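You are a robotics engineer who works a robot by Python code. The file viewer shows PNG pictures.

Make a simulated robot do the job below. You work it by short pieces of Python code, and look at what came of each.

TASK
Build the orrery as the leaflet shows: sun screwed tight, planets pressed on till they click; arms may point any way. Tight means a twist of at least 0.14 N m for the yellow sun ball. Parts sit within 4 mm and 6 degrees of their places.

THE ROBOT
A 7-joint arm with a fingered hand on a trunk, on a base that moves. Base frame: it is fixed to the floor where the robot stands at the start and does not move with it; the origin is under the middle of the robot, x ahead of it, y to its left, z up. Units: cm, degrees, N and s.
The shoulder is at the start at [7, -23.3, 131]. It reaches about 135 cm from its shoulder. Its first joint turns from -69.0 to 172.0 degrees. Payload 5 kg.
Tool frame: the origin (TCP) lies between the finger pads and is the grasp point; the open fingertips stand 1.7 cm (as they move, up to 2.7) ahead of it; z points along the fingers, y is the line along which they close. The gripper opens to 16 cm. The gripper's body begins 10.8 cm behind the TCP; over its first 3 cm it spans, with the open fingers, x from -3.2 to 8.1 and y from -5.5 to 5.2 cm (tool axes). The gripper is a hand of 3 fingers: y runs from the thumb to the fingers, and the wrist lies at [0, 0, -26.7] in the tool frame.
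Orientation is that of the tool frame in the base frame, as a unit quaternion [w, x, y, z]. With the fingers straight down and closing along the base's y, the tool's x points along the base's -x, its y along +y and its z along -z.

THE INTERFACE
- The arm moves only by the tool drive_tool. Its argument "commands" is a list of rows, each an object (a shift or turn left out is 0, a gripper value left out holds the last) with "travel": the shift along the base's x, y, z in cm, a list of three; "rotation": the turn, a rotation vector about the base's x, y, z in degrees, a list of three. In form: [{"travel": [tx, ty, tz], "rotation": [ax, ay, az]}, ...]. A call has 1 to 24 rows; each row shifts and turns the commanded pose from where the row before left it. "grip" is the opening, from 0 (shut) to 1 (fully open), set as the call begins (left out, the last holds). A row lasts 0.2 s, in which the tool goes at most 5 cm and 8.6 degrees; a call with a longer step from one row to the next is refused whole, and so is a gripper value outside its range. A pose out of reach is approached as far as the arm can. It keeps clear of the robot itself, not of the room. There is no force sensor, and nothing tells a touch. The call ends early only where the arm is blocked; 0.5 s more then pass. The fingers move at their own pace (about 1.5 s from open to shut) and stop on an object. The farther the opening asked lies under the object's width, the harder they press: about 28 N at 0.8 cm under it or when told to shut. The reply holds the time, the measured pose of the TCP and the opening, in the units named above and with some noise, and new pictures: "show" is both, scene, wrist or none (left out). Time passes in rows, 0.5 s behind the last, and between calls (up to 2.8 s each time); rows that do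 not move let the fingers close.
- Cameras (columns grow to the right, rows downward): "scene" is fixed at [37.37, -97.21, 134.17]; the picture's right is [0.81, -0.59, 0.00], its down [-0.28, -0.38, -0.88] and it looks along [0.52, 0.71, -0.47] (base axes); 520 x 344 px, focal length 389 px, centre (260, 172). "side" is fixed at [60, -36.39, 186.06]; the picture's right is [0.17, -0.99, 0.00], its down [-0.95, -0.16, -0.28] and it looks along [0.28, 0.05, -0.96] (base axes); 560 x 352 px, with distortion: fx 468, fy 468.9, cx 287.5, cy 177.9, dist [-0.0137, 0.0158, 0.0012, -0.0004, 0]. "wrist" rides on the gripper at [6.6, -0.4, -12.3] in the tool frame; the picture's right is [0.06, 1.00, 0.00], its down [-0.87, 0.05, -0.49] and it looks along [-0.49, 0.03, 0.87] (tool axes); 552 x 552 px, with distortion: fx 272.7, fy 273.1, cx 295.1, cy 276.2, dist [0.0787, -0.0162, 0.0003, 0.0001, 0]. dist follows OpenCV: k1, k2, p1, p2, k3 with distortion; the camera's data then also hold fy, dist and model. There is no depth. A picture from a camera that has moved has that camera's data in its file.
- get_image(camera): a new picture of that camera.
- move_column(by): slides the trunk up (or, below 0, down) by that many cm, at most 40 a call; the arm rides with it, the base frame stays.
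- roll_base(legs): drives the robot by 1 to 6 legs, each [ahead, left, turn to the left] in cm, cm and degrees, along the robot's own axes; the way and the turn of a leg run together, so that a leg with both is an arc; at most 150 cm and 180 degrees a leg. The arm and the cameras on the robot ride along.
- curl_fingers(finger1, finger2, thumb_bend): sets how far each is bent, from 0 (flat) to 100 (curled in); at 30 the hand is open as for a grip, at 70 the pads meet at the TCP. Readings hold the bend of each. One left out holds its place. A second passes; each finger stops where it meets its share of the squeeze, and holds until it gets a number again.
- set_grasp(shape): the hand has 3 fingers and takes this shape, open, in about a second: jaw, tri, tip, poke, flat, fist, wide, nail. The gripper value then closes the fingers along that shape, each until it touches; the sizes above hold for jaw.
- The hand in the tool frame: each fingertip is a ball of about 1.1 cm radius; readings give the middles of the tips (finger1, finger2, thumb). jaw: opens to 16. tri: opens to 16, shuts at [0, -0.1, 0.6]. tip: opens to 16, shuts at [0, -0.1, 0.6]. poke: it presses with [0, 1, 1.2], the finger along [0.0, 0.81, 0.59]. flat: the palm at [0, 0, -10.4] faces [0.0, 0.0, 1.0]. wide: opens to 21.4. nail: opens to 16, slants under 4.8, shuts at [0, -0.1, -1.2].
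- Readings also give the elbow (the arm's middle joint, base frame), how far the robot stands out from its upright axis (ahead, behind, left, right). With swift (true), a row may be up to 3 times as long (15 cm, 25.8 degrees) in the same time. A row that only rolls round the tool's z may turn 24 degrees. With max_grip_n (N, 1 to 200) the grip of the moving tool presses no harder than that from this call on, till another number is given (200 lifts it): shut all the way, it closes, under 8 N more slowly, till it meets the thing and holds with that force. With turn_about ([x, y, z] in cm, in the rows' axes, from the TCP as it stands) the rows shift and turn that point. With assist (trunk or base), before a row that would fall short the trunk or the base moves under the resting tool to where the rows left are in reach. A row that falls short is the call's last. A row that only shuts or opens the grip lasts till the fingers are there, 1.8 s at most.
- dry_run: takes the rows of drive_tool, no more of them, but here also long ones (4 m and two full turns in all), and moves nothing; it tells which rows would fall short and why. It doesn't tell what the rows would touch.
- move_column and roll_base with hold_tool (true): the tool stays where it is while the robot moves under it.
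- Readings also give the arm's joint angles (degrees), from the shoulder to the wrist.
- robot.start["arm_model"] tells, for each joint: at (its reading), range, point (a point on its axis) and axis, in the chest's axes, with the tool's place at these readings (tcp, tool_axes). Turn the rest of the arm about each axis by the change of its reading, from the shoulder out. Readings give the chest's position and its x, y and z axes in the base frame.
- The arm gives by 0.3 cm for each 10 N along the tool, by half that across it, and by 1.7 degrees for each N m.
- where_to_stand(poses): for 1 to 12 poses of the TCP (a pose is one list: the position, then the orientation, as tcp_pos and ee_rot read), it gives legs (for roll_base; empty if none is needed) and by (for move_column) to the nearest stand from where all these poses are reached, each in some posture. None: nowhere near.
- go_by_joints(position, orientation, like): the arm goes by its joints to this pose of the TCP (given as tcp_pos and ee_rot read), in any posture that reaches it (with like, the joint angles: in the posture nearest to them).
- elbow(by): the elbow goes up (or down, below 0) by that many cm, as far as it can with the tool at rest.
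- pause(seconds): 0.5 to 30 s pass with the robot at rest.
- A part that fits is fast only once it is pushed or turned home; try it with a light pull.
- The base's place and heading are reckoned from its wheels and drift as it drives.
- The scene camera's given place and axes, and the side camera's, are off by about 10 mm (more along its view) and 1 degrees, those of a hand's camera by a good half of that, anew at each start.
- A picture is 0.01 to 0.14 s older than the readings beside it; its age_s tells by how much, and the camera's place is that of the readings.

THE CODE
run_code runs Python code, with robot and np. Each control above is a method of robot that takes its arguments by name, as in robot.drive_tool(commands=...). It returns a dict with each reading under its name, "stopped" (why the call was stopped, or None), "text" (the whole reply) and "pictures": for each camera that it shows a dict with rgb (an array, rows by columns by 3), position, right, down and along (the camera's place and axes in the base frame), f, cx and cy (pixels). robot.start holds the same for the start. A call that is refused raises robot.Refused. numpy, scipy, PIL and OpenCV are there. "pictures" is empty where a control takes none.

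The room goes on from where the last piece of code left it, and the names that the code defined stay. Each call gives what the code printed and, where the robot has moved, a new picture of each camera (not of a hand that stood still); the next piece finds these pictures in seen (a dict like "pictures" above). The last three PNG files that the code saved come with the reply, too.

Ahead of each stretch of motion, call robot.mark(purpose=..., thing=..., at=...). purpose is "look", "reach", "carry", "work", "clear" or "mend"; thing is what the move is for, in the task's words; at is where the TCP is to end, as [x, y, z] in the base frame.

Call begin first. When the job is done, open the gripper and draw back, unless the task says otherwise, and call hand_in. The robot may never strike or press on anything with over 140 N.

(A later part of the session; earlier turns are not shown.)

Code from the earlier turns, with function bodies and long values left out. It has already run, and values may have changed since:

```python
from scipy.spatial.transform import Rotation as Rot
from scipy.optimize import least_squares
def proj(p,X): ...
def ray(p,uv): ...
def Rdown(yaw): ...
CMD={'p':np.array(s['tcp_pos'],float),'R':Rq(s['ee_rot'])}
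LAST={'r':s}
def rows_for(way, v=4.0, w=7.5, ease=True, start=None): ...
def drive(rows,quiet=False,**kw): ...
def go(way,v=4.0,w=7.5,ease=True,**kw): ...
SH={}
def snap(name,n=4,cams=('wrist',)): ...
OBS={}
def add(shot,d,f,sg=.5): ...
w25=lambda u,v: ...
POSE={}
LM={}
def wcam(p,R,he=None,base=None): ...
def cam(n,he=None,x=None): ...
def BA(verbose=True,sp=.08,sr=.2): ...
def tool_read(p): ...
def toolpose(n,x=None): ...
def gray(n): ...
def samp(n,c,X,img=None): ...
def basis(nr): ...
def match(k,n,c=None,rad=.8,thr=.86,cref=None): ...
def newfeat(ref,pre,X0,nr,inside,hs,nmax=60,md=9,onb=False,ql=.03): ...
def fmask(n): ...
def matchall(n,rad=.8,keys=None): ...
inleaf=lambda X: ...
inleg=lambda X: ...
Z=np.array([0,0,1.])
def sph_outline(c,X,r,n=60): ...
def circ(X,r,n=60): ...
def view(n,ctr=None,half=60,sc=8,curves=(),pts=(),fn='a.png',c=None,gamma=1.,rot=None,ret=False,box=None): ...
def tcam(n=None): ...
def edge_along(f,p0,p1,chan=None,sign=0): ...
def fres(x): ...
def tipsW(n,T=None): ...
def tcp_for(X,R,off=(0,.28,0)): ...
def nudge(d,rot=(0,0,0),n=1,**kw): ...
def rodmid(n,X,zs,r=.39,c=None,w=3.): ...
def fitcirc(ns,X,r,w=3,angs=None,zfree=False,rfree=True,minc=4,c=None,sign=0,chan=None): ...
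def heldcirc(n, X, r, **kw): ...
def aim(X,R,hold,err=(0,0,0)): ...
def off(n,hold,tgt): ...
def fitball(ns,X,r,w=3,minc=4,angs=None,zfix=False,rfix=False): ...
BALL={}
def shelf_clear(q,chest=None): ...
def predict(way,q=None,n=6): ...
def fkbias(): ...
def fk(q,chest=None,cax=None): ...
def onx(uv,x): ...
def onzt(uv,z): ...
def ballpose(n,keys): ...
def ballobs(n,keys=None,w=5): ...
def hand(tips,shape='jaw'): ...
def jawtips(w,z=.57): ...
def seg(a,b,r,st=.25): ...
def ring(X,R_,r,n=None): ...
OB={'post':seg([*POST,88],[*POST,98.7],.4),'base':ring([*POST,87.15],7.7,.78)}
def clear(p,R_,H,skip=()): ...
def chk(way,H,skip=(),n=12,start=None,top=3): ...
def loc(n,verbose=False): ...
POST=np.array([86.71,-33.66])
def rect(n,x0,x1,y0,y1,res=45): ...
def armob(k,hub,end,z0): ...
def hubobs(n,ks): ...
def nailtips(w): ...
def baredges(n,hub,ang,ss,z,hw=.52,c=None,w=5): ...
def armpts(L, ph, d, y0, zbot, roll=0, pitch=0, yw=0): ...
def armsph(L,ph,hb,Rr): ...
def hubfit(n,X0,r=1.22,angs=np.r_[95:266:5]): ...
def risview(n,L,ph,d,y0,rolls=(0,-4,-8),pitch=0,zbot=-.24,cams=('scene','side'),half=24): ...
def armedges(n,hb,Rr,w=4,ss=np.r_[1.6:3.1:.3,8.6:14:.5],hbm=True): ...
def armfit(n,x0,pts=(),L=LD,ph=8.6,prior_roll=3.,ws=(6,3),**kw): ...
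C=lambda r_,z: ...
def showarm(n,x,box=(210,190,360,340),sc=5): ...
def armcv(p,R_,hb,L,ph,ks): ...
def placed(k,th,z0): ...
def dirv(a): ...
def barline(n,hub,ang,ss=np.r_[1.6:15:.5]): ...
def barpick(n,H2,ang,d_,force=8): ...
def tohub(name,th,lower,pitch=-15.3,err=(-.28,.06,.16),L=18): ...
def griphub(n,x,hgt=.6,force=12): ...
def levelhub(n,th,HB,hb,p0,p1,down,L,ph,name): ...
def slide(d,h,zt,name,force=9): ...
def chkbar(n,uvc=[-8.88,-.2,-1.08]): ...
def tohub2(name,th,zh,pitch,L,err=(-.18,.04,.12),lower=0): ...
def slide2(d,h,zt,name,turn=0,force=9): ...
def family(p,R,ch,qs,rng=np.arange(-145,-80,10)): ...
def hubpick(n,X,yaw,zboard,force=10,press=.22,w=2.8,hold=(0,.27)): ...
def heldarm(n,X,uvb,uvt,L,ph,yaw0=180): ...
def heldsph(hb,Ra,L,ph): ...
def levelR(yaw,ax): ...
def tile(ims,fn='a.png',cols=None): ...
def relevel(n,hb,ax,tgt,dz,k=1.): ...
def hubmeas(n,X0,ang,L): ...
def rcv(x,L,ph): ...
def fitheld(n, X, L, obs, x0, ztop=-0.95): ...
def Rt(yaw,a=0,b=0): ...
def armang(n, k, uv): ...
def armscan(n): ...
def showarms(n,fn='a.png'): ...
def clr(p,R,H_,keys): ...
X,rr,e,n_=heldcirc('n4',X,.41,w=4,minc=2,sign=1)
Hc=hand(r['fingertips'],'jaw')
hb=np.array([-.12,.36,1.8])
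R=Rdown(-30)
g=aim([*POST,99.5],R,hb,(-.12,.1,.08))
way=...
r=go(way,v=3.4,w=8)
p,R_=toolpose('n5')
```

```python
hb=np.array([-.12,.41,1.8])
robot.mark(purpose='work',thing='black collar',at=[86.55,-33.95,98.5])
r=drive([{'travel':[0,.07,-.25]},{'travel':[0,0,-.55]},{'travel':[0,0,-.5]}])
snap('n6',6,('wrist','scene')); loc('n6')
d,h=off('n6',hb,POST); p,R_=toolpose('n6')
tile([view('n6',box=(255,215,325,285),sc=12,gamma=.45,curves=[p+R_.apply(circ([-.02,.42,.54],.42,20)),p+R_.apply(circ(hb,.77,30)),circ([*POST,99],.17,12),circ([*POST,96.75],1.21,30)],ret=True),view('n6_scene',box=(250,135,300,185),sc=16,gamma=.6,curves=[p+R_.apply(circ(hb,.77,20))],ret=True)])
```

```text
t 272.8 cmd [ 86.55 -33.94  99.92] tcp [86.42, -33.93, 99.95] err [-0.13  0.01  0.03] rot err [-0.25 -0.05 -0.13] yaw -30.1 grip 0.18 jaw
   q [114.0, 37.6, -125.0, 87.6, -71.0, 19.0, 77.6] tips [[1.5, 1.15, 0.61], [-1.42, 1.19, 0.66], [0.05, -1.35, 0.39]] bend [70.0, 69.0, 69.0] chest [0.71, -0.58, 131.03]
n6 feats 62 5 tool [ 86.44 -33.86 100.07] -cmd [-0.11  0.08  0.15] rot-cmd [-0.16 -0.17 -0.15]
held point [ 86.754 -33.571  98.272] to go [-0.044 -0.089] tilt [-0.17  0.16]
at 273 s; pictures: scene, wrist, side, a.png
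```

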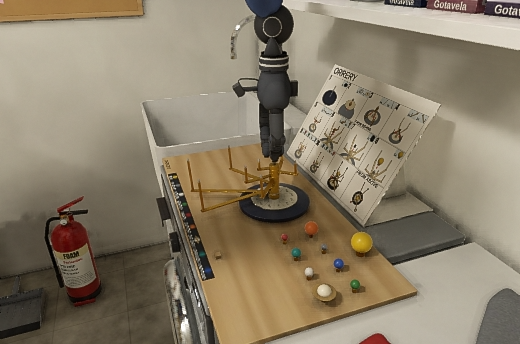

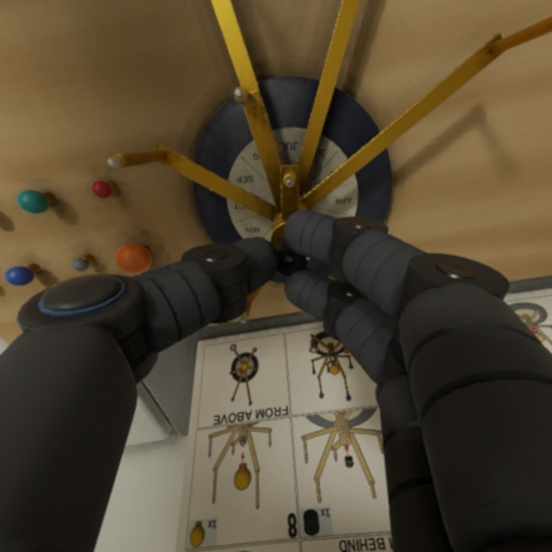

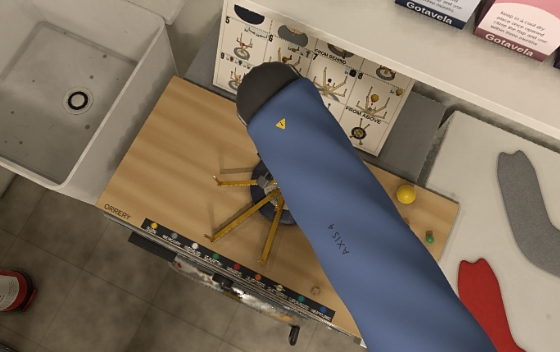

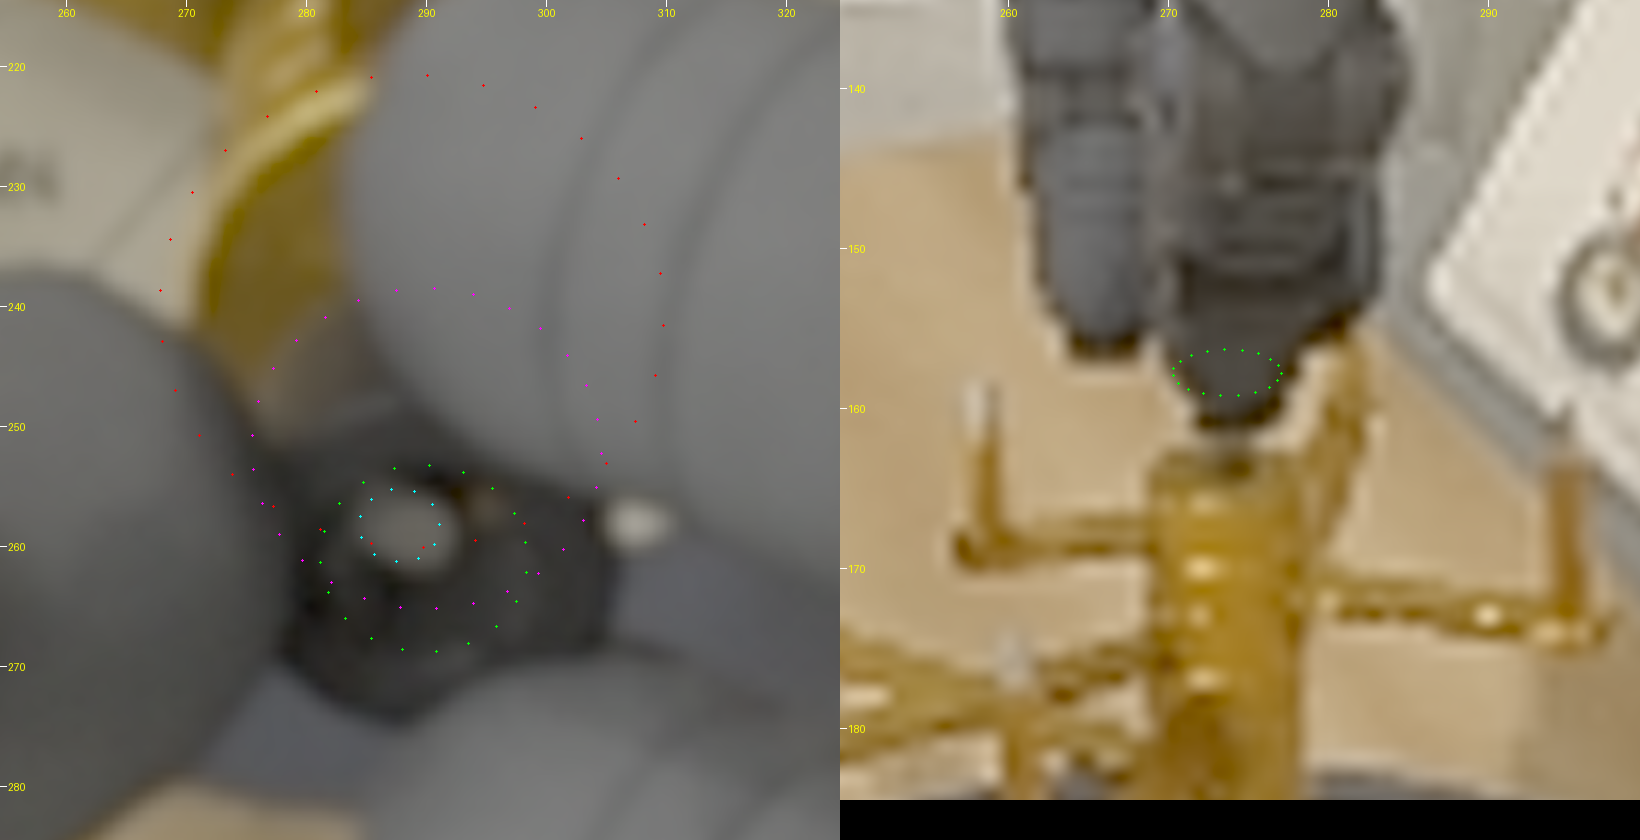

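```python
r=drive([{'travel':[0,-.07,-.1]},{'travel':[0,0,-.25]},{'travel':[0,0,-.45]},{'travel':[0,0,-.5]},{'travel':[0,0,-.3]}])
snap('n7',6,('wrist','scene')); loc('n7')
d,h=off('n7',hb,POST); p,R_=toolpose('n7')
tile([view('n7',box=(255,215,325,295),sc=11,gamma=.45,curves=[p+R_.apply(circ([-.02,.42,.54],.42,20)),p+R_.apply(circ(hb,.77,30)),circ([*POST,99],.17,12),circ([*POST,96.75],1.21,30)],ret=True),view('n7_scene',box=(250,135,300,185),sc=16,gamma=.6,curves=[p+R_.apply(circ(hb,.77,20))],ret=True)])
```

```text
t 274.1 cmd [ 86.55 -34.01  98.32] tcp [86.47, -33.9, 98.52] err [-0.08  0.11  0.2 ] rot err [-0.28 -0.16 -0.13] yaw -30.1 grip 0.18 jaw
   q [112.7, 37.6, -124.9, 87.4, -70.3, 18.0, 77.7] tips [[1.51, 1.02, 0.56], [-1.46, 1.17, 0.52], [0.0, -1.38, 0.52]] bend [70.0, 70.0, 69.0] chest [0.66, -0.58, 131.04]
n7 feats 57 3 tool [ 86.5  -33.87  98.58] -cmd [-0.05  0.14  0.26] rot-cmd [-0.23 -0.23 -0.18]
held point [ 86.813 -33.587  96.781] to go [-0.103 -0.073] tilt [-0.23  0.23]
at 274 s; pictures: scene, wrist, side, a.png
```

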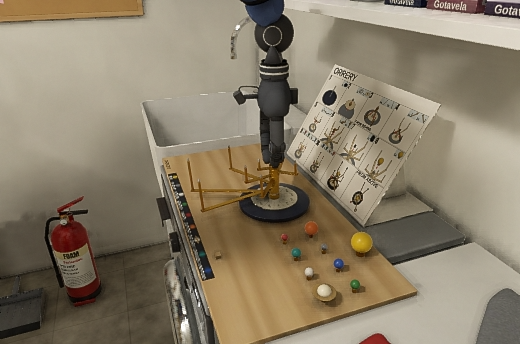

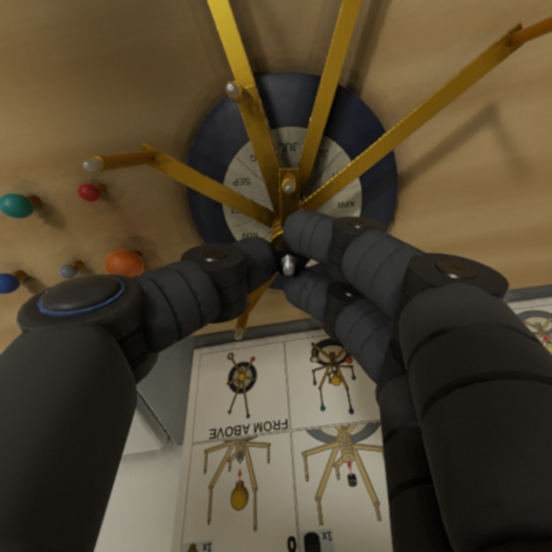

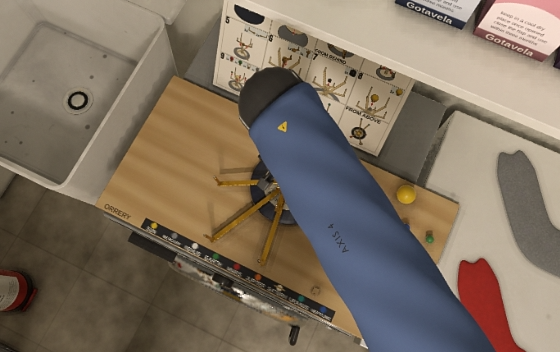

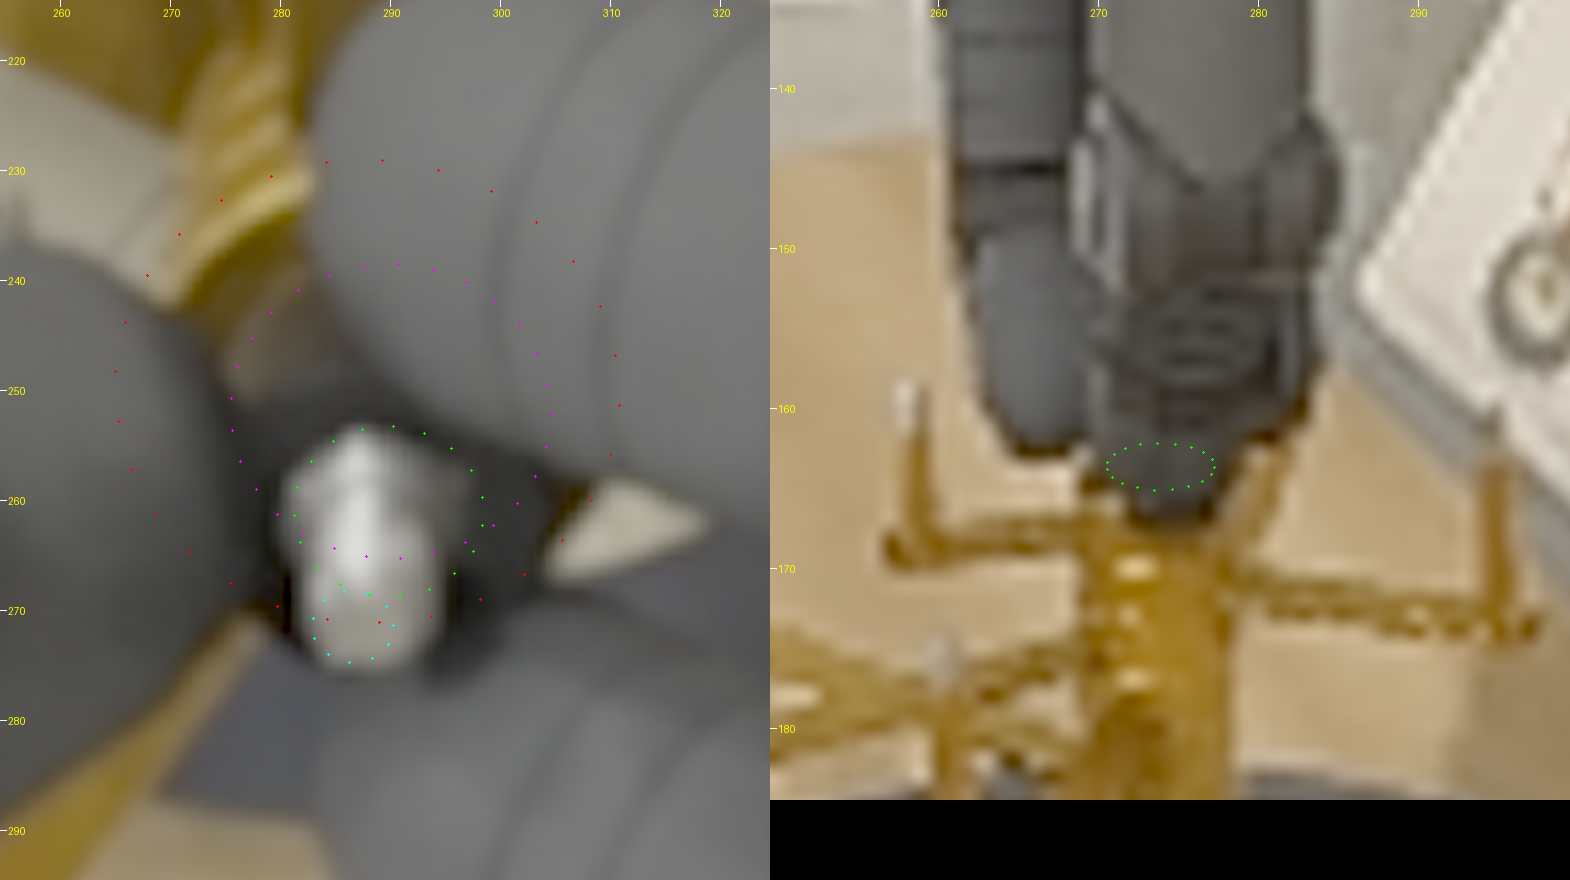

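```python
def lean(yaw,ang,dr): return Rot.from_rotvec(np.cross(Z,dirv(dr))*np.radians(ang))*Rdown(yaw)
SUN=np.array(LM['sun']); print(SUN,BALL['sun'])
y0=75; R=lean(y0,7,164); print(R.apply([0,0,-1]))
hs=np.array([0,.13,.6]); g=aim(SUN,R,hs,(-.13,.15,.12)); print(g)
up=R.apply([0,0,-1])
way=[([86.5,-34,101.8],Rdown(-28)),([85.5,-42,102],lean(5,2,164)),([85.5,-52,98.5],lean(52,6,164)),(g+up*5.2,lean(y0-3,7,164)),(g+up*3.6,R)]
Hs=hand(jawtips(5.4),'jaw'); chk(way+[(g,R)],Hs,skip=('armB','armG')); predict(way+[(g,R)])
ch=np.array(LAST['r']['chest position']); qs=np.array([105,50,-125,72,-66,15,-40.])
for P_,R1 in way[-3:]+[(g,R)]: family(np.array(P_),R1,ch,qs,rng=(-135,-120))
```

```text
[ 88.609 -58.8    89.227] (array([ 88.595, -58.8  ,  89.269]), np.float64(1.9635006060593452))
[-0.117  0.034  0.993]
[ 88.793 -58.963  89.718]
 -> [ 86.5 -34.  101.8] [('post', 2.17), ('risB', 2.89), ('armH', 3.22)]
 -> [ 85.5 -42.  102. ] [('post', 1.34), ('risB', 2.34), ('risG', 3.01)]
 -> [ 85.5 -52.   98.5] [('risG', 3.17), ('risE', 3.64), ('post', 4.17)]
 -> [ 88.2 -58.8  94.9] [('sun', 3.25), ('nep', 4.37), ('mer', 5.01)]
 -> [ 88.4 -58.8  93.3] [('sun', 2.05), ('nep', 3.07), ('mer', 3.71)]
 -> [ 88.8 -59.   89.7] [('sun', 0.68), ('nep', 0.86), ('mer', 1.53)]
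[ 86.5 -34.  101.8] -28 q [ 115.   38. -125.   87.  -72.   20.   75.] err 0.0 shelf 6.6
[ 85.5 -42.  102. ] 5 q [ 119.   42. -132.   89.  -68.   20.   38.] err 0.0 shelf 6.3
[ 85.5 -52.   98.5] 52 q [ 122.   46. -143.   88.  -59.   18.  -14.] err 0.0 shelf 5.7
[ 88.2 -58.8  94.9] 72 q [ 119.   46. -147.   80.  -54.   20.  -39.] err 0.0 shelf 3.3
[ 88.4 -58.8  93.3] 75 q [ 118.   46. -147.   79.  -52.   20.  -42.] err 0.0 shelf 3.4
[ 88.8 -59.   89.7] 75 q [ 115.   45. -147.   78.  -50.   19.  -41.] err 0.0 shelf 3.8
   [ 119.   49. -135.   87.  -64.   15.  -16.] err 0.0 shelf 5.7 elbow z 147.4 P4 u,z 91.0 133.9
   [ 111.   53. -120.   86.  -74.    9.  -20.] err 0.0 shelf 5.7 elbow z 142.1 P4 u,z 91.8 134.2
   [ 114.   50. -135.   79.  -62.   15.  -44.] err 0.0 shelf 3.0 elbow z 144.2 P4 u,z 95.0 130.2
   [ 107.   53. -120.   77.  -71.    9.  -48.] err 0.0 shelf 2.6 elbow z 139.5 P4 u,z 95.8 130.5
   [ 113.   49. -135.   78.  -61.   15.  -47.] err 0.0 shelf 3.3 elbow z 143.4 P4 u,z 95.2 128.6
   [ 105.   53. -120.   76.  -69.    9.  -51.] err 0.0 shelf 2.5 elbow z 138.8 P4 u,z 96.0 128.9
   [ 110.   49. -135.   77.  -58.   14.  -46.] err 0.0 shelf 3.2 elbow z 141.6 P4 u,z 95.7 125.1
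   [ 102.   52. -120.   75.  -67.    8.  -51.] err 0.0 shelf 2.4 elbow z 137.0 P4 u,z 96.5 125.4
at 274 s; pictures: none, as the robot has not moved
```

```python
robot.mark(purpose='clear',thing='black collar',at=[86.5,-34,101.8])
r=drive([{'travel':[0,0,.1]},{'travel':[0,0,0]}],grip=5.4/16,quiet=True)
robot.mark(purpose='reach',thing='sun',at=[float(v) for v in g])
r=go(way,v=3.2,w=8)
snap('o1',4,('wrist','scene','side')); loc('o1')
print(shelf_clear(np.array(r['joint angles']),np.array(r['chest position'])))
S_,rr,e=fitball(['o1'],SUN,1.96,w=5,rfix=True); print(S_,e)
S2,rr,e=fitball(['o1'],[*S_[:2],89.25],1.96,w=3,zfix=True); print(S2,rr,e)
tile([view('o1',ctr=S_,half=80,sc=5,curves=[sph_outline(cam('o1'),S_,1.96)],gamma=.7,ret=True),view('o1_scene',box=(240,140,310,210),sc=11,gamma=.7,curves=[circ([*POST,98],.77,20),circ([*POST,96.75],1.21,20)],ret=True)])
```

```text
t 278.8 cmd [ 88.37 -58.84  93.29] tcp [88.28, -58.72, 93.29] err [-0.09  0.12 -0.  ] rot err [ 0.11 -0.14  0.2 ] yaw 75.2 grip 5.34 jaw
   q [108.5, 51.9, -125.1, 77.4, -66.8, 10.4, -49.4] tips [[1.5, 3.73, 0.57], [-1.48, 3.74, 0.64], [0.01, -3.84, 0.46]] bend [57.0, 56.0, 57.0] chest [0.74, -0.71, 131.01]
o1 feats 59 3 tool [ 88.3  -58.73  93.41] -cmd [-0.07  0.11  0.12] rot-cmd [ 0.19 -0.07  0.12]
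2.8737758866995593
[ 88.576 -58.933  89.562] 0.006488453182710852
[ 88.649 -58.828  89.248] 2.0006303877303626 0.006661925640580102
at 279 s; pictures: scene, wrist, side, a.png
```

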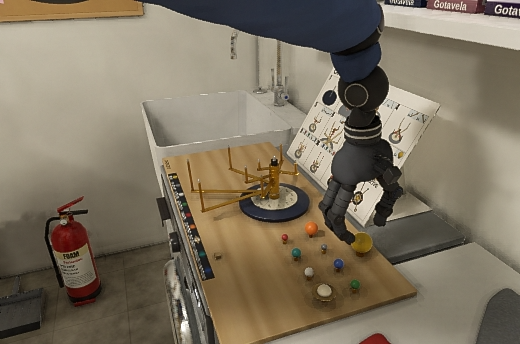

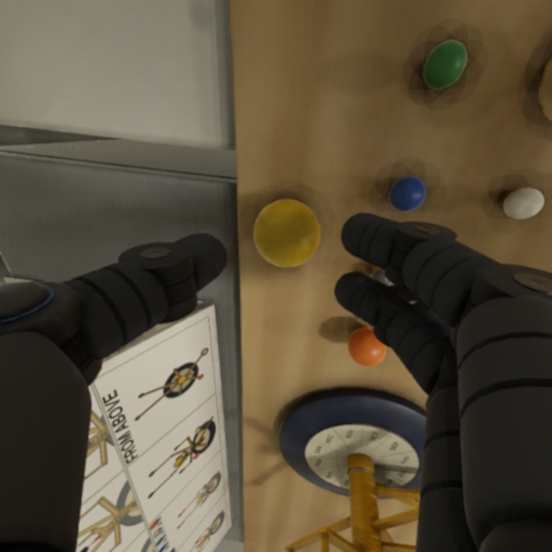

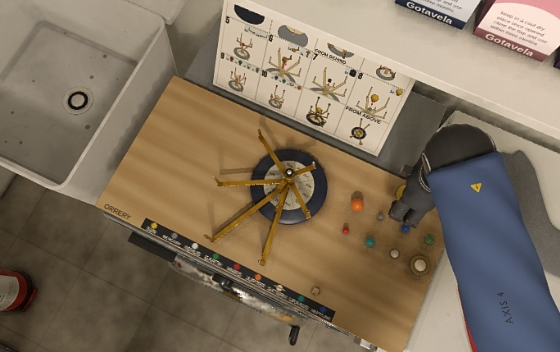

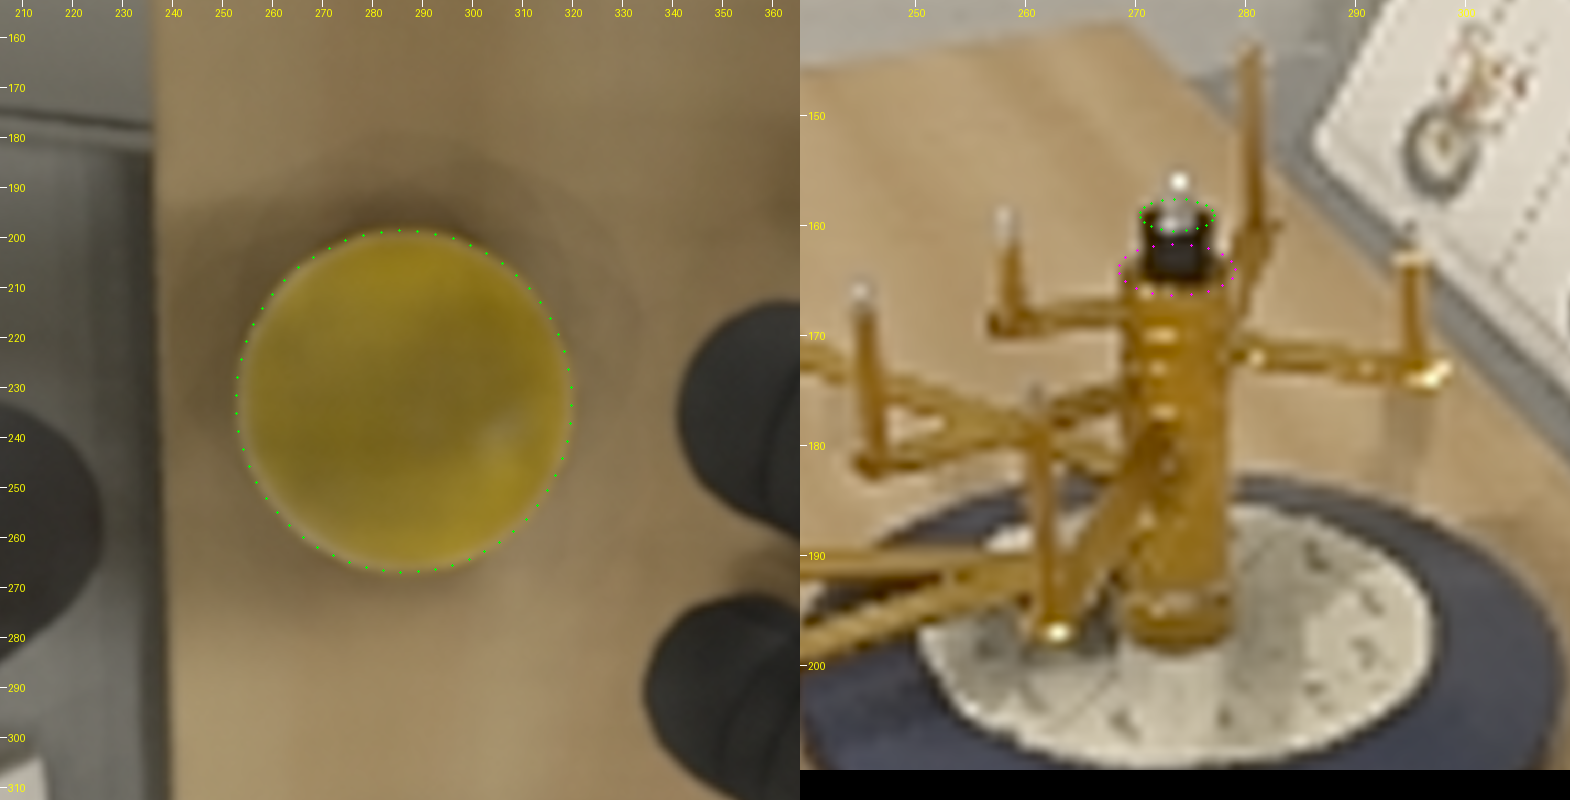

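```python
SUN=np.array([88.645,-58.825,89.25]); p,R_=toolpose('o1'); err=p-CMD['p']
hs=np.array([0,.12,.52]); g=aim(SUN,R_,hs,err+[.05,0,.05]); print(g)
r=drive(rows_for([(g,CMD['R'])],v=1.3))
snap('o2',3,('wrist','scene')); 
p,R_=toolpose('o2'); S_,rr,e=fitball(['o2'],SUN,2.0,w=5,rfix=True); print(R_.inv().apply(S_-p),e)
```

```text
[ 88.723 -58.952  89.609]
t 280.0 cmd [ 88.72 -58.95  89.61] tcp [88.64, -58.75, 89.62] err [-0.08  0.2   0.01] rot err [-0.05 -0.29 -0.06] yaw 74.9 grip 5.34 jaw
   q [105.4, 51.5, -124.8, 76.2, -64.3, 9.6, -49.5] tips [[1.5, 3.73, 0.57], [-1.48, 3.74, 0.64], [0.01, -3.84, 0.46]] bend [57.0, 56.0, 57.0] chest [0.74, -0.71, 131.0]
[0.025 0.036 0.449] 0.005948670879624585
at 280 s; pictures: scene, wrist, side
```

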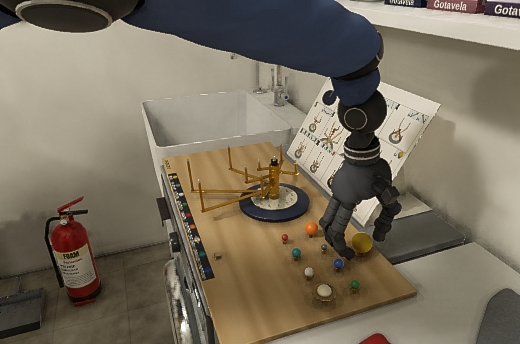

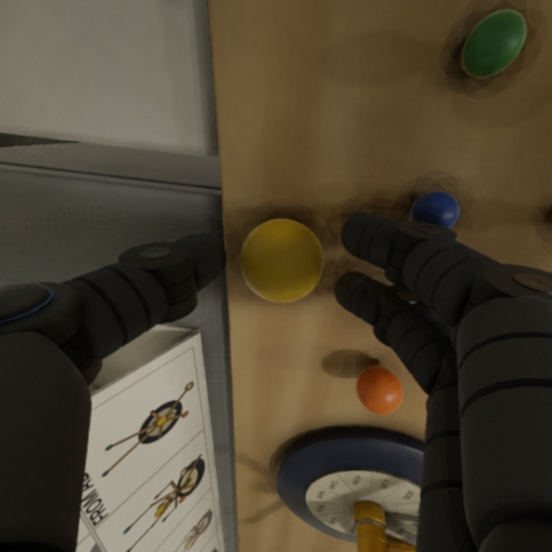

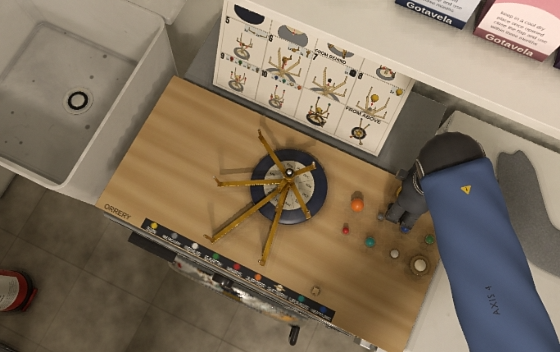

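```python
dy=CMD['R'].apply([0.02,-.09,0])
r=drive([{'travel':[float(v) for v in dy]}]+[{'travel':[0,0,0]}]*7,grip=0,max_grip_n=8)
snap('o3',4,('wrist','scene'))
p,R_=toolpose('o3'); S_,rr,e=fitball(['o3'],SUN,2.0,w=5,rfix=True); print(R_.inv().apply(S_-p),S_,e)
BALL.pop('sun'); OB.pop('sun')
robot.mark(purpose='carry',thing='sun',at=[86.7,-33.7,103])
r=drive([{'travel':[float(v) for v in up*z]} for z in (.5,.9,1.3,1.3)])
snap('o4',4,('wrist','scene'))
p,R_=toolpose('o4'); S4,rr,e=fitball(['o4'],p+R_.apply(hs),2.0,w=5,rfix=True); hs=R_.inv().apply(S4-p); print(hs,S4,e)
tile([view(n+'_scene',box=(335,200,395,270),sc=10,gamma=.6,curves=[sph_outline(cam(n+'_scene'),S,2.0),circ(S-[0,0,2.95],.7,20)],ret=True) for n,S in (('n5',SUN),('o3',S_),('o4',S4))])
```

```text
t 283.0 cmd [ 88.8  -58.99  89.62] tcp [88.69, -59.0, 89.66] err [-0.11 -0.01  0.04] rot err [-0.08 -0.45 -0.06] yaw 74.9 grip 3.04 jaw
   q [105.4, 51.5, -124.8, 76.0, -64.3, 9.6, -49.6] tips [[1.45, 2.56, 0.57], [-1.49, 2.64, 0.6], [0.0, -2.63, 0.5]] bend [62.0, 62.0, 63.0] chest [0.76, -0.71, 131.0]
[-0.086  0.288  0.567] [ 88.687 -58.874  89.163] 0.011403039841670903
t 284.3 cmd [ 88.34 -58.86  93.59] tcp [88.12, -58.82, 93.58] err [-0.22  0.04 -0.01] rot err [ 0.02 -0.38 -0.06] yaw 74.9 grip 2.99 jaw
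   q [108.2, 52.3, -124.0, 77.5, -67.5, 9.9, -49.7] tips [[1.45, 2.56, 0.57], [-1.49, 2.64, 0.6], [0.0, -2.63, 0.5]] bend [62.0, 62.0, 63.0] chest [0.71, -0.69, 131.0]
[-0.159  0.302  0.755] [ 87.975 -58.606  92.941] 0.025273565493097117
at 284 s; pictures: scene, wrist, side, a.png
```

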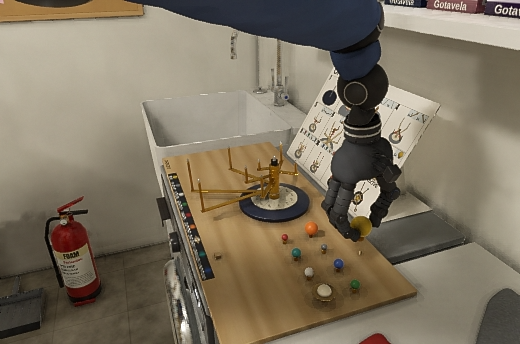

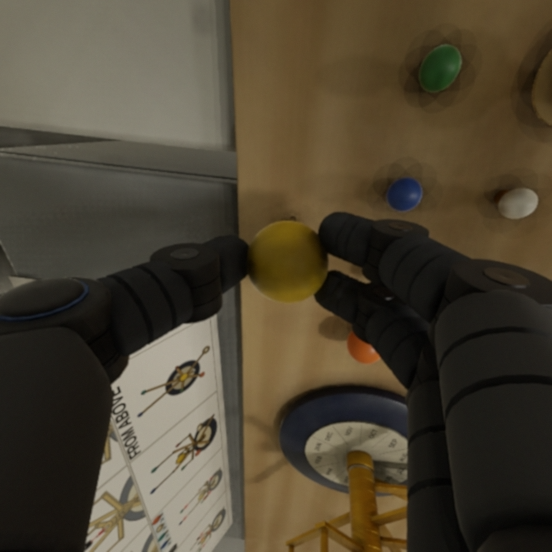

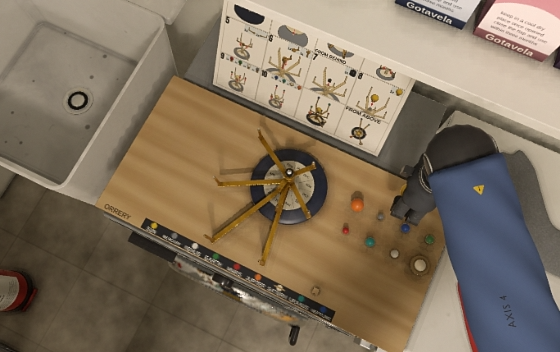

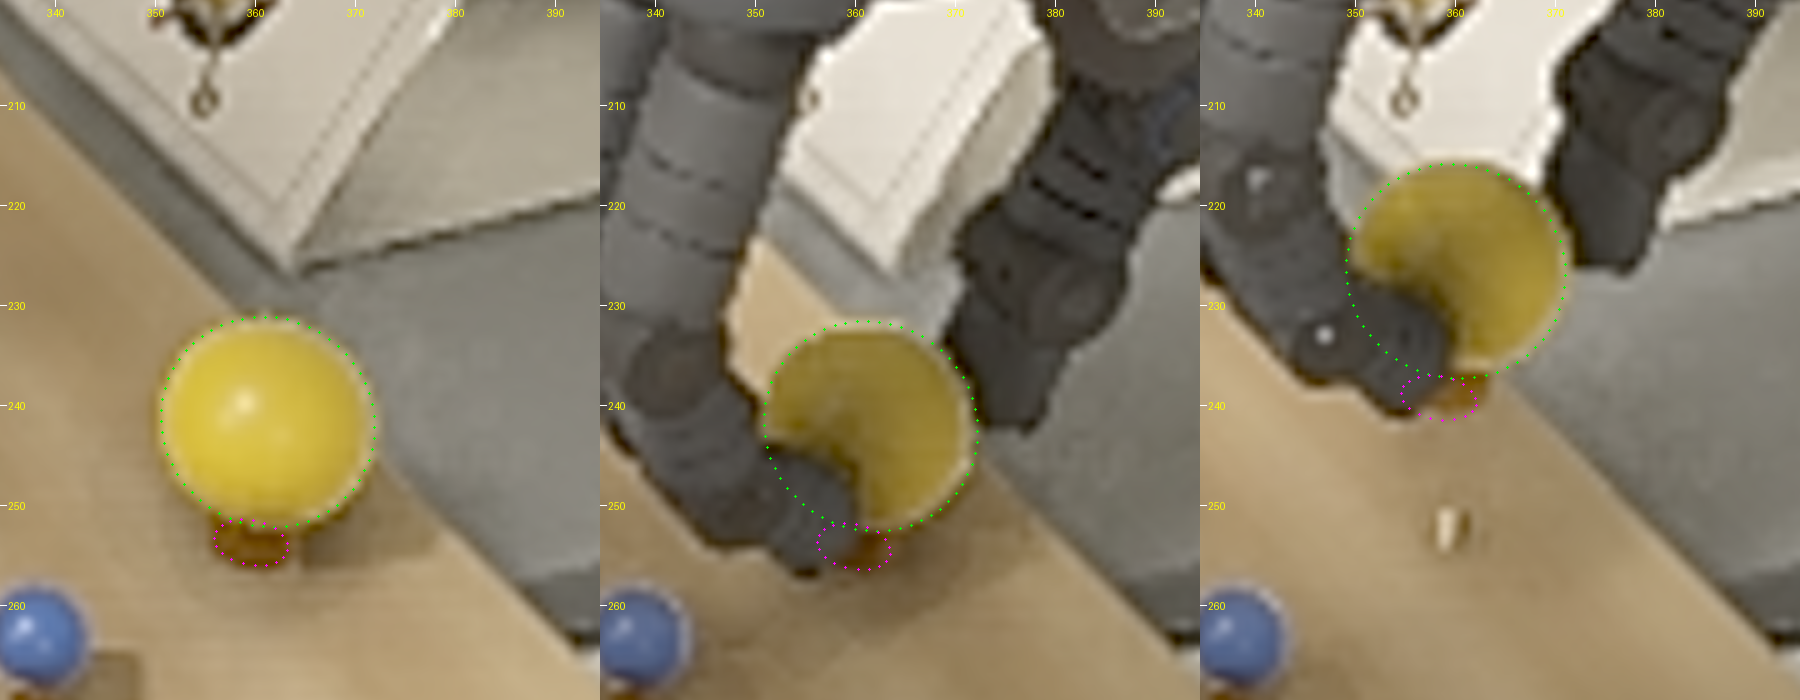

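```python
def handmask(n,c,tips,shape='jaw',grow=.1,wn=None):
    p,R_=toolpose(wn or n); Hh_=hand(tips,shape); return p+R_.apply(Hh_[:,:3]),Hh_[:,3]+grow
def balledges(n,X,r,Hw=None,Hr=None,w=3,minc=4,chan=None,occl_all=False,na=72):
    c=cam(n); O=proj(c,sph_outline(c,X,r,na+1)[:-1]); m=proj(c,X)[0]; P_=[]; dX=np.linalg.norm(X-c['position'])
    for q in O:
        d=(q-m)/np.linalg.norm(q-m); ww=min(w,np.linalg.norm(q-m)*.6)
        if Hw is not None:
            rr_=ray(c,q)[0]; v=Hw-c['position']; t=v@rr_; ds=np.linalg.norm(v-t[:,None]*rr_,axis=1)
            if ((ds<Hr)&(t>0)&((t<dX+(9 if occl_all else .3)))).any(): continue
        e=edge_along(SH[n]['f32'],q-d*ww,q+d*ww,chan=chan or [[1,0,.3],[-1,1,.3],[0,-1,.3]])
        if e and e[1]>minc: P_.append(e[0])
    return c,np.array(P_)
def heldball(n,X,r,scene=True,w=4,shape='jaw',zprior=None):
    p,R_=toolpose(n); Hw,Hr=handmask(n,None,SH[n]['r']['fingertips'],shape); Y=p+R_.apply(X)
    for it,w_ in enumerate((w,2.5)):
        E=[(1,)+balledges(n,Y,r,Hw,Hr,w_,occl_all=True)]
        if scene: E.append((.25,)+balledges(n+'_scene',Y,r,Hw,Hr,2))
        def f(x):
            o=[k*(np.linalg.norm(np.cross(ray(c,P_),x-c['position']),axis=1)-r) for k,c,P_ in E if len(P_)>3]
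            if zprior: o.append([(R_.inv().apply(x-p)[2]-zprior[0])*.02/zprior[1]])
            return np.concatenate(o)
        o=least_squares(f,Y,loss='soft_l1',f_scale=.02); Y=o.x
    X=R_.inv().apply(Y-p); print(n,'ball in tool',X.round(3),'world',Y.round(3),'n',[len(e[2]) for e in E],'err',np.median(np.abs(o.fun)).round(3)); return X,Y
for n in('o2','o3','o4'):
    heldball(n,[0,.25,.5],2.0,scene=False); X_,Y_=heldball(n,[0,.25,.5],2.0)
hs=X_; print(CMD['R'].inv().apply(Z))
tile([view('o4',ctr=Y_,half=60,sc=7,curves=[sph_outline(cam('o4'),Y_,2.0)],gamma=.6,ret=True),view('o4_scene',box=(345,210,380,250),sc=21,gamma=.6,curves=[sph_outline(cam('o4_scene'),Y_,2.0),circ(Y_-[0,0,2.95],.75,30)],ret=True)])
```

```text
o2 ball in tool [0.022 0.038 0.455] world [ 88.527 -58.849  89.2  ] n [72] err 0.006
o2 ball in tool [0.025 0.035 0.455] world [ 88.529 -58.853  89.2  ] n [72, 67] err 0.01
o3 ball in tool [-0.095  0.28   0.594] world [ 88.701 -58.868  89.138] n [42] err 0.01
o3 ball in tool [-0.109  0.289  0.631] world [ 88.7   -58.853  89.099] n [43, 47] err 0.014
o4 ball in tool [-0.163  0.296  0.781] world [ 87.985 -58.605  92.916] n [44] err 0.016
o4 ball in tool [-0.124  0.294  0.691] world [ 87.966 -58.64   93.005] n [43, 46] err 0.018
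[ 0.002 -0.122 -0.993]
at 284 s; pictures: a.png
```

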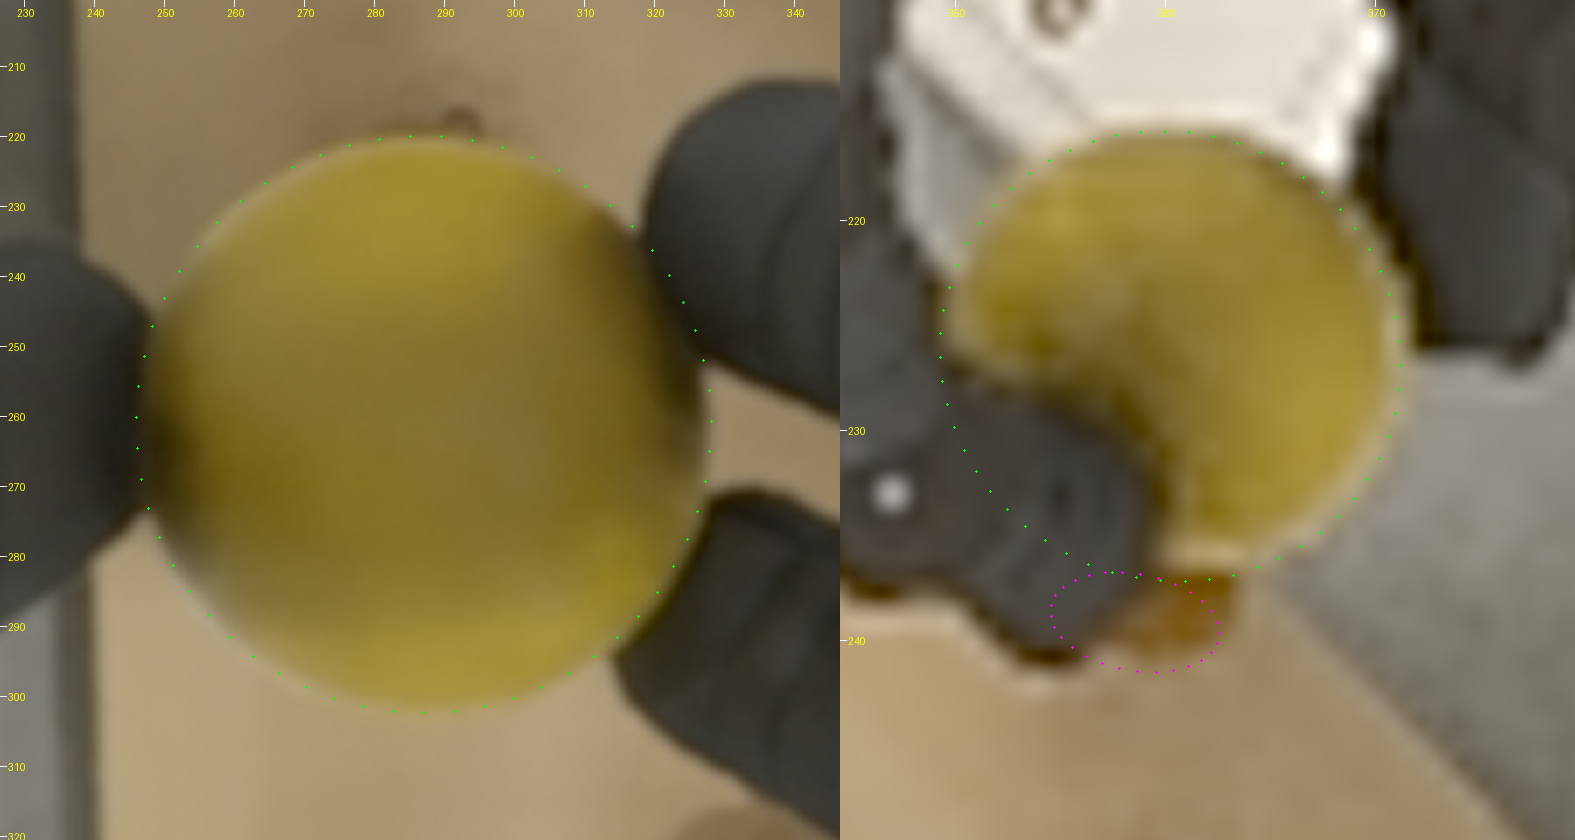

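```python
hs=np.array([-.08,.29,.6]); axs=np.array([0,-.08,-1.]); axs/=np.linalg.norm(axs); nb=hs-axs*2.95
R=levelR(203,axs); g=aim([*POST,99.5],R,nb,(-.15,.1,.1)); print(g)
way=[([86,-55,98.5],lean(88,6,175)),([84,-47,103],levelR(128,axs)),([85.5,-39,103.5],levelR(175,axs)),([86.6,-35,103.4],levelR(199,axs)),(g,R)]
Hh=np.r_[hand(r['fingertips'],'jaw'),[[*hs,2.0],[*(nb+axs*.5),.75]]]
chk(way,Hh); predict(way)
robot.mark(purpose='carry',thing='sun',at=[float(v) for v in g])
r=go(way,v=3.2,w=8)
snap('o5',6,('wrist','scene')); loc('o5')
print(shelf_clear(np.array(r['joint angles']),np.array(r['chest position'])))
X_,Y_=heldball('o5',hs,2.0); p,R_=toolpose('o5'); d,h=off('o5',nb,POST)
tile([view('o5',box=(220,150,360,320),sc=5,curves=[sph_outline(cam('o5'),Y_,2.0),circ([*POST,98],.77,20),circ([*POST,96.75],1.21,20)],gamma=.6,ret=True),view('o5_scene',box=(255,128,295,172),sc=20,gamma=.6,curves=[sph_outline(cam('o5_scene'),Y_,2.0),circ(h,.77,30)],ret=True)])
```

```text
[ 86.839 -33.507 102.971]
 -> [ 86.  -55.   98.5] [('nep', 4.31), ('mer', 4.72), ('jup', 6.49)]
 -> [ 84 -47 103] [('jup', 6.96), ('mer', 7.05), ('risG', 7.84)]
 -> [ 85.5 -39.  103.5] [('post', 3.74), ('risG', 3.93), ('risB', 5.2)]
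 -> [ 86.6 -35.  103.4] [('post', 1.13), ('armB', 2.9), ('risG', 3.37)]
 -> [ 86.8 -33.5 103. ] [('post', 0.06), ('armB', 2.46), ('risB', 2.91)]
[ 86.  -55.   98.5] 88 q [ 113.   53. -124.   83.  -71.   12.  -59.] err 0.0 shelf 3.1
[ 84 -47 103] 128 q [ 118.   50. -126.   89.  -72.   18.  -91.] err 0.0 shelf 4.7
[ 85.5 -39.  103.5] 175 q [ 119.   42. -129.   88.  -68.   25. -132.] err 0.0 shelf 5.8
[ 86.6 -35.  103.4] -161 q [ 119.   37. -132.   86.  -66.   28. -153.] err 0.0 shelf 5.1
[ 86.8 -33.5 103. ] -157 q [ 119.   36. -132.   86.  -65.   29. -156.] err 0.0 shelf 5.1
t 288.3 cmd [ 86.84 -33.51 102.97] tcp [86.89, -33.11, 103.14] err [0.05 0.4  0.17] rot err [ 0.05  0.26 -0.12] yaw -157.1 grip 2.97 jaw
   q [117.8, 36.1, -129.5, 85.3, -67.9, 28.0, -156.5] tips [[1.45, 2.56, 0.57], [-1.49, 2.64, 0.6], [0.0, -2.63, 0.5]] bend [62.0, 62.0, 63.0] chest [0.65, -0.56, 130.9]
o5 feats 30 0 tool [ 86.95 -33.23 103.12] -cmd [0.11 0.27 0.15] rot-cmd [-0.09  0.45 -0.12]
5.071673513015236
o5 ball in tool [-0.074  0.295  0.523] world [ 86.979 -33.496 102.576] n [42, 50] err 0.012
held point [ 86.945 -33.492  99.549] to go [-0.235 -0.168] tilt [ 2.23 -4.12]
at 288 s; pictures: scene, wrist, side, a.png
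```

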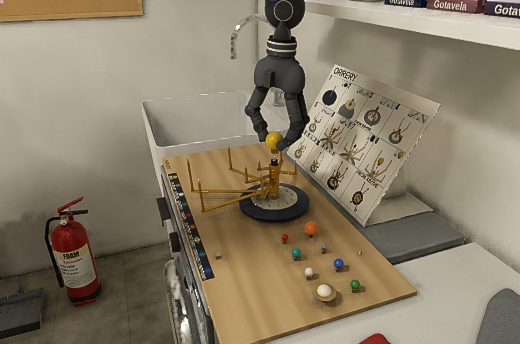

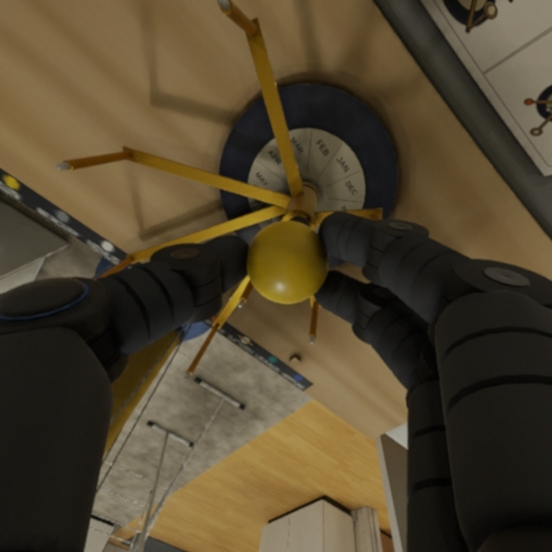

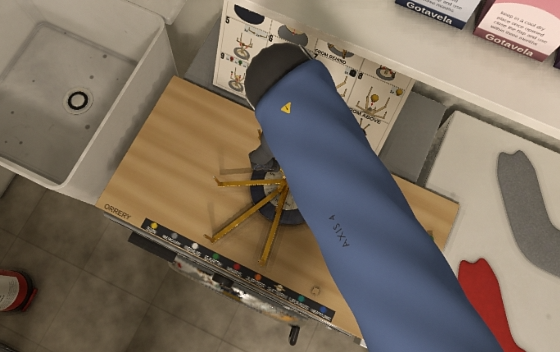

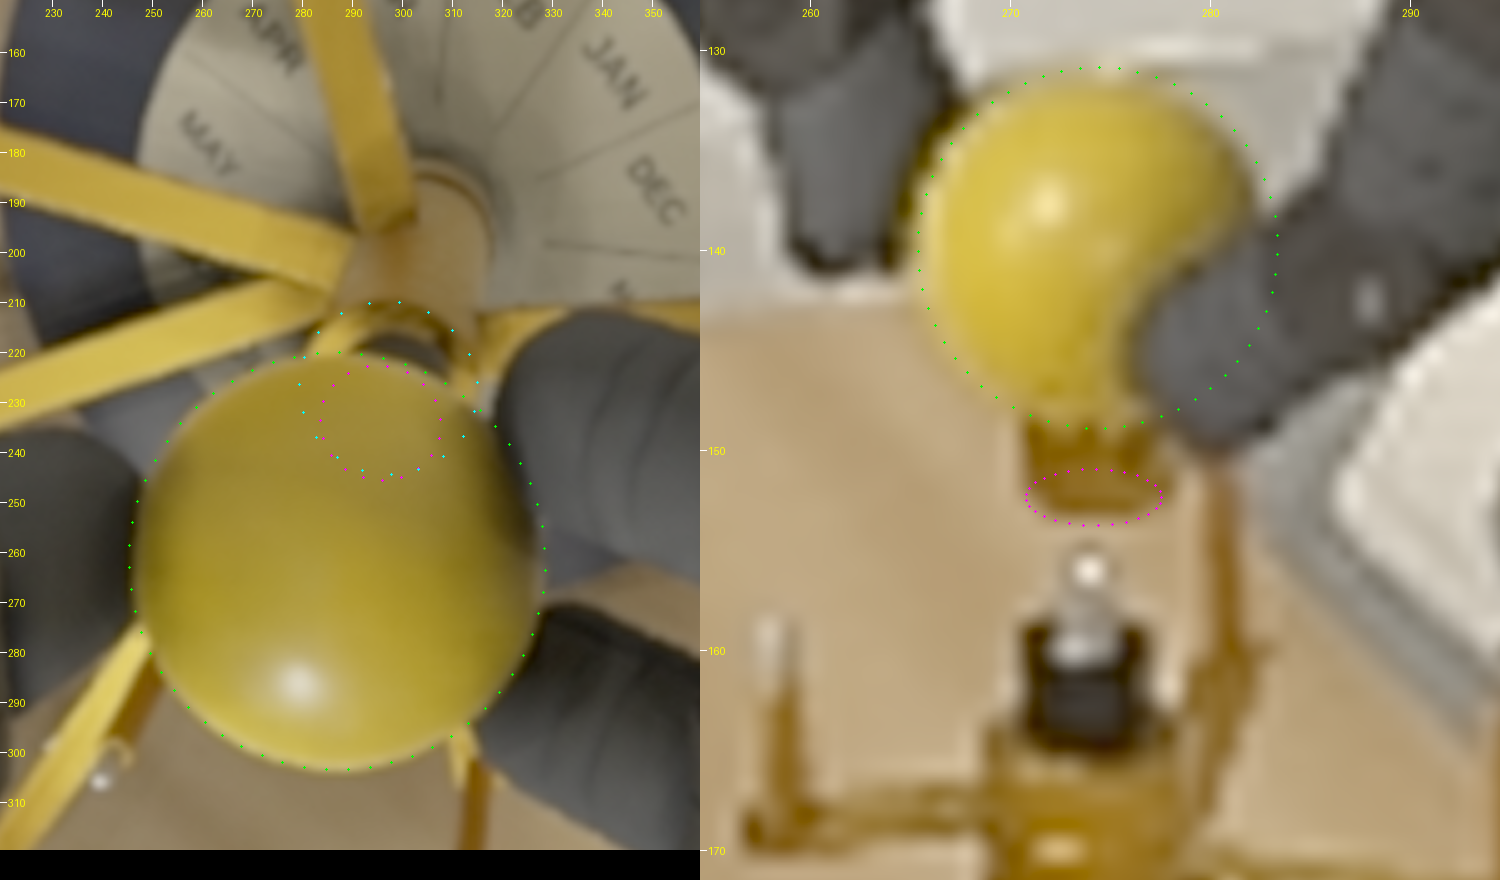

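```python
hs=np.array([-.075,.295,.53]); nb=hs-axs*2.93+[.02,0,0]; d,h=off('o5',nb,POST)
robot.mark(purpose='work',thing='sun',at=[86.6,-33.7,101.5])
r=drive([{'travel':[d[0]*.9,d[1]*.8,-.1]},{'travel':[0,0,-.25]}])
def sunlook(n,show=True,k=6):
    snap(n,k,('wrist','scene')); loc(n)
    X_,Y_=heldball(n,hs,2.0); d,h=off(n,X_-axs*2.93,POST)
    if show: tile([view(n,box=(220,150,360,320),sc=5,curves=[sph_outline(cam(n),Y_,2.0),circ([*POST,98],.77,20),circ([*POST,96.75],1.21,20)],gamma=.6,ret=True),view(n+'_scene',box=(255,128,295,172),sc=20,gamma=.6,curves=[sph_outline(cam(n+'_scene'),Y_,2.0),circ(h,.77,30)],ret=True)])
    return X_,Y_,d,h
X_,Y_,d,h=sunlook('o6')
```

```text
held point [ 86.973 -33.492  99.638] to go [-0.263 -0.168] tilt [ 2.23 -4.12]
t 289.1 cmd [ 86.6  -33.64 102.62] tcp [86.61, -33.37, 102.66] err [0.01 0.27 0.04] rot err [ 0.3   0.18 -0.02] yaw -157.0 grip 2.97 jaw
   q [117.7, 36.7, -129.4, 85.8, -67.4, 27.6, -156.4] tips [[1.45, 2.56, 0.57], [-1.49, 2.64, 0.6], [0.0, -2.63, 0.5]] bend [62.0, 62.0, 63.0] chest [0.62, -0.6, 130.9]
o6 feats 29 0 tool [ 86.67 -33.39 102.72] -cmd [0.07 0.25 0.1 ] rot-cmd [ 0.3   0.21 -0.01]
o6 ball in tool [-0.074  0.299  0.514] world [ 86.702 -33.656 102.185] n [43, 50] err 0.014
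held point [ 86.691 -33.64   99.256] to go [ 0.019 -0.02 ] tilt [ 1.99 -4.51]
at 289 s; pictures: scene, wrist, side, a.png
```

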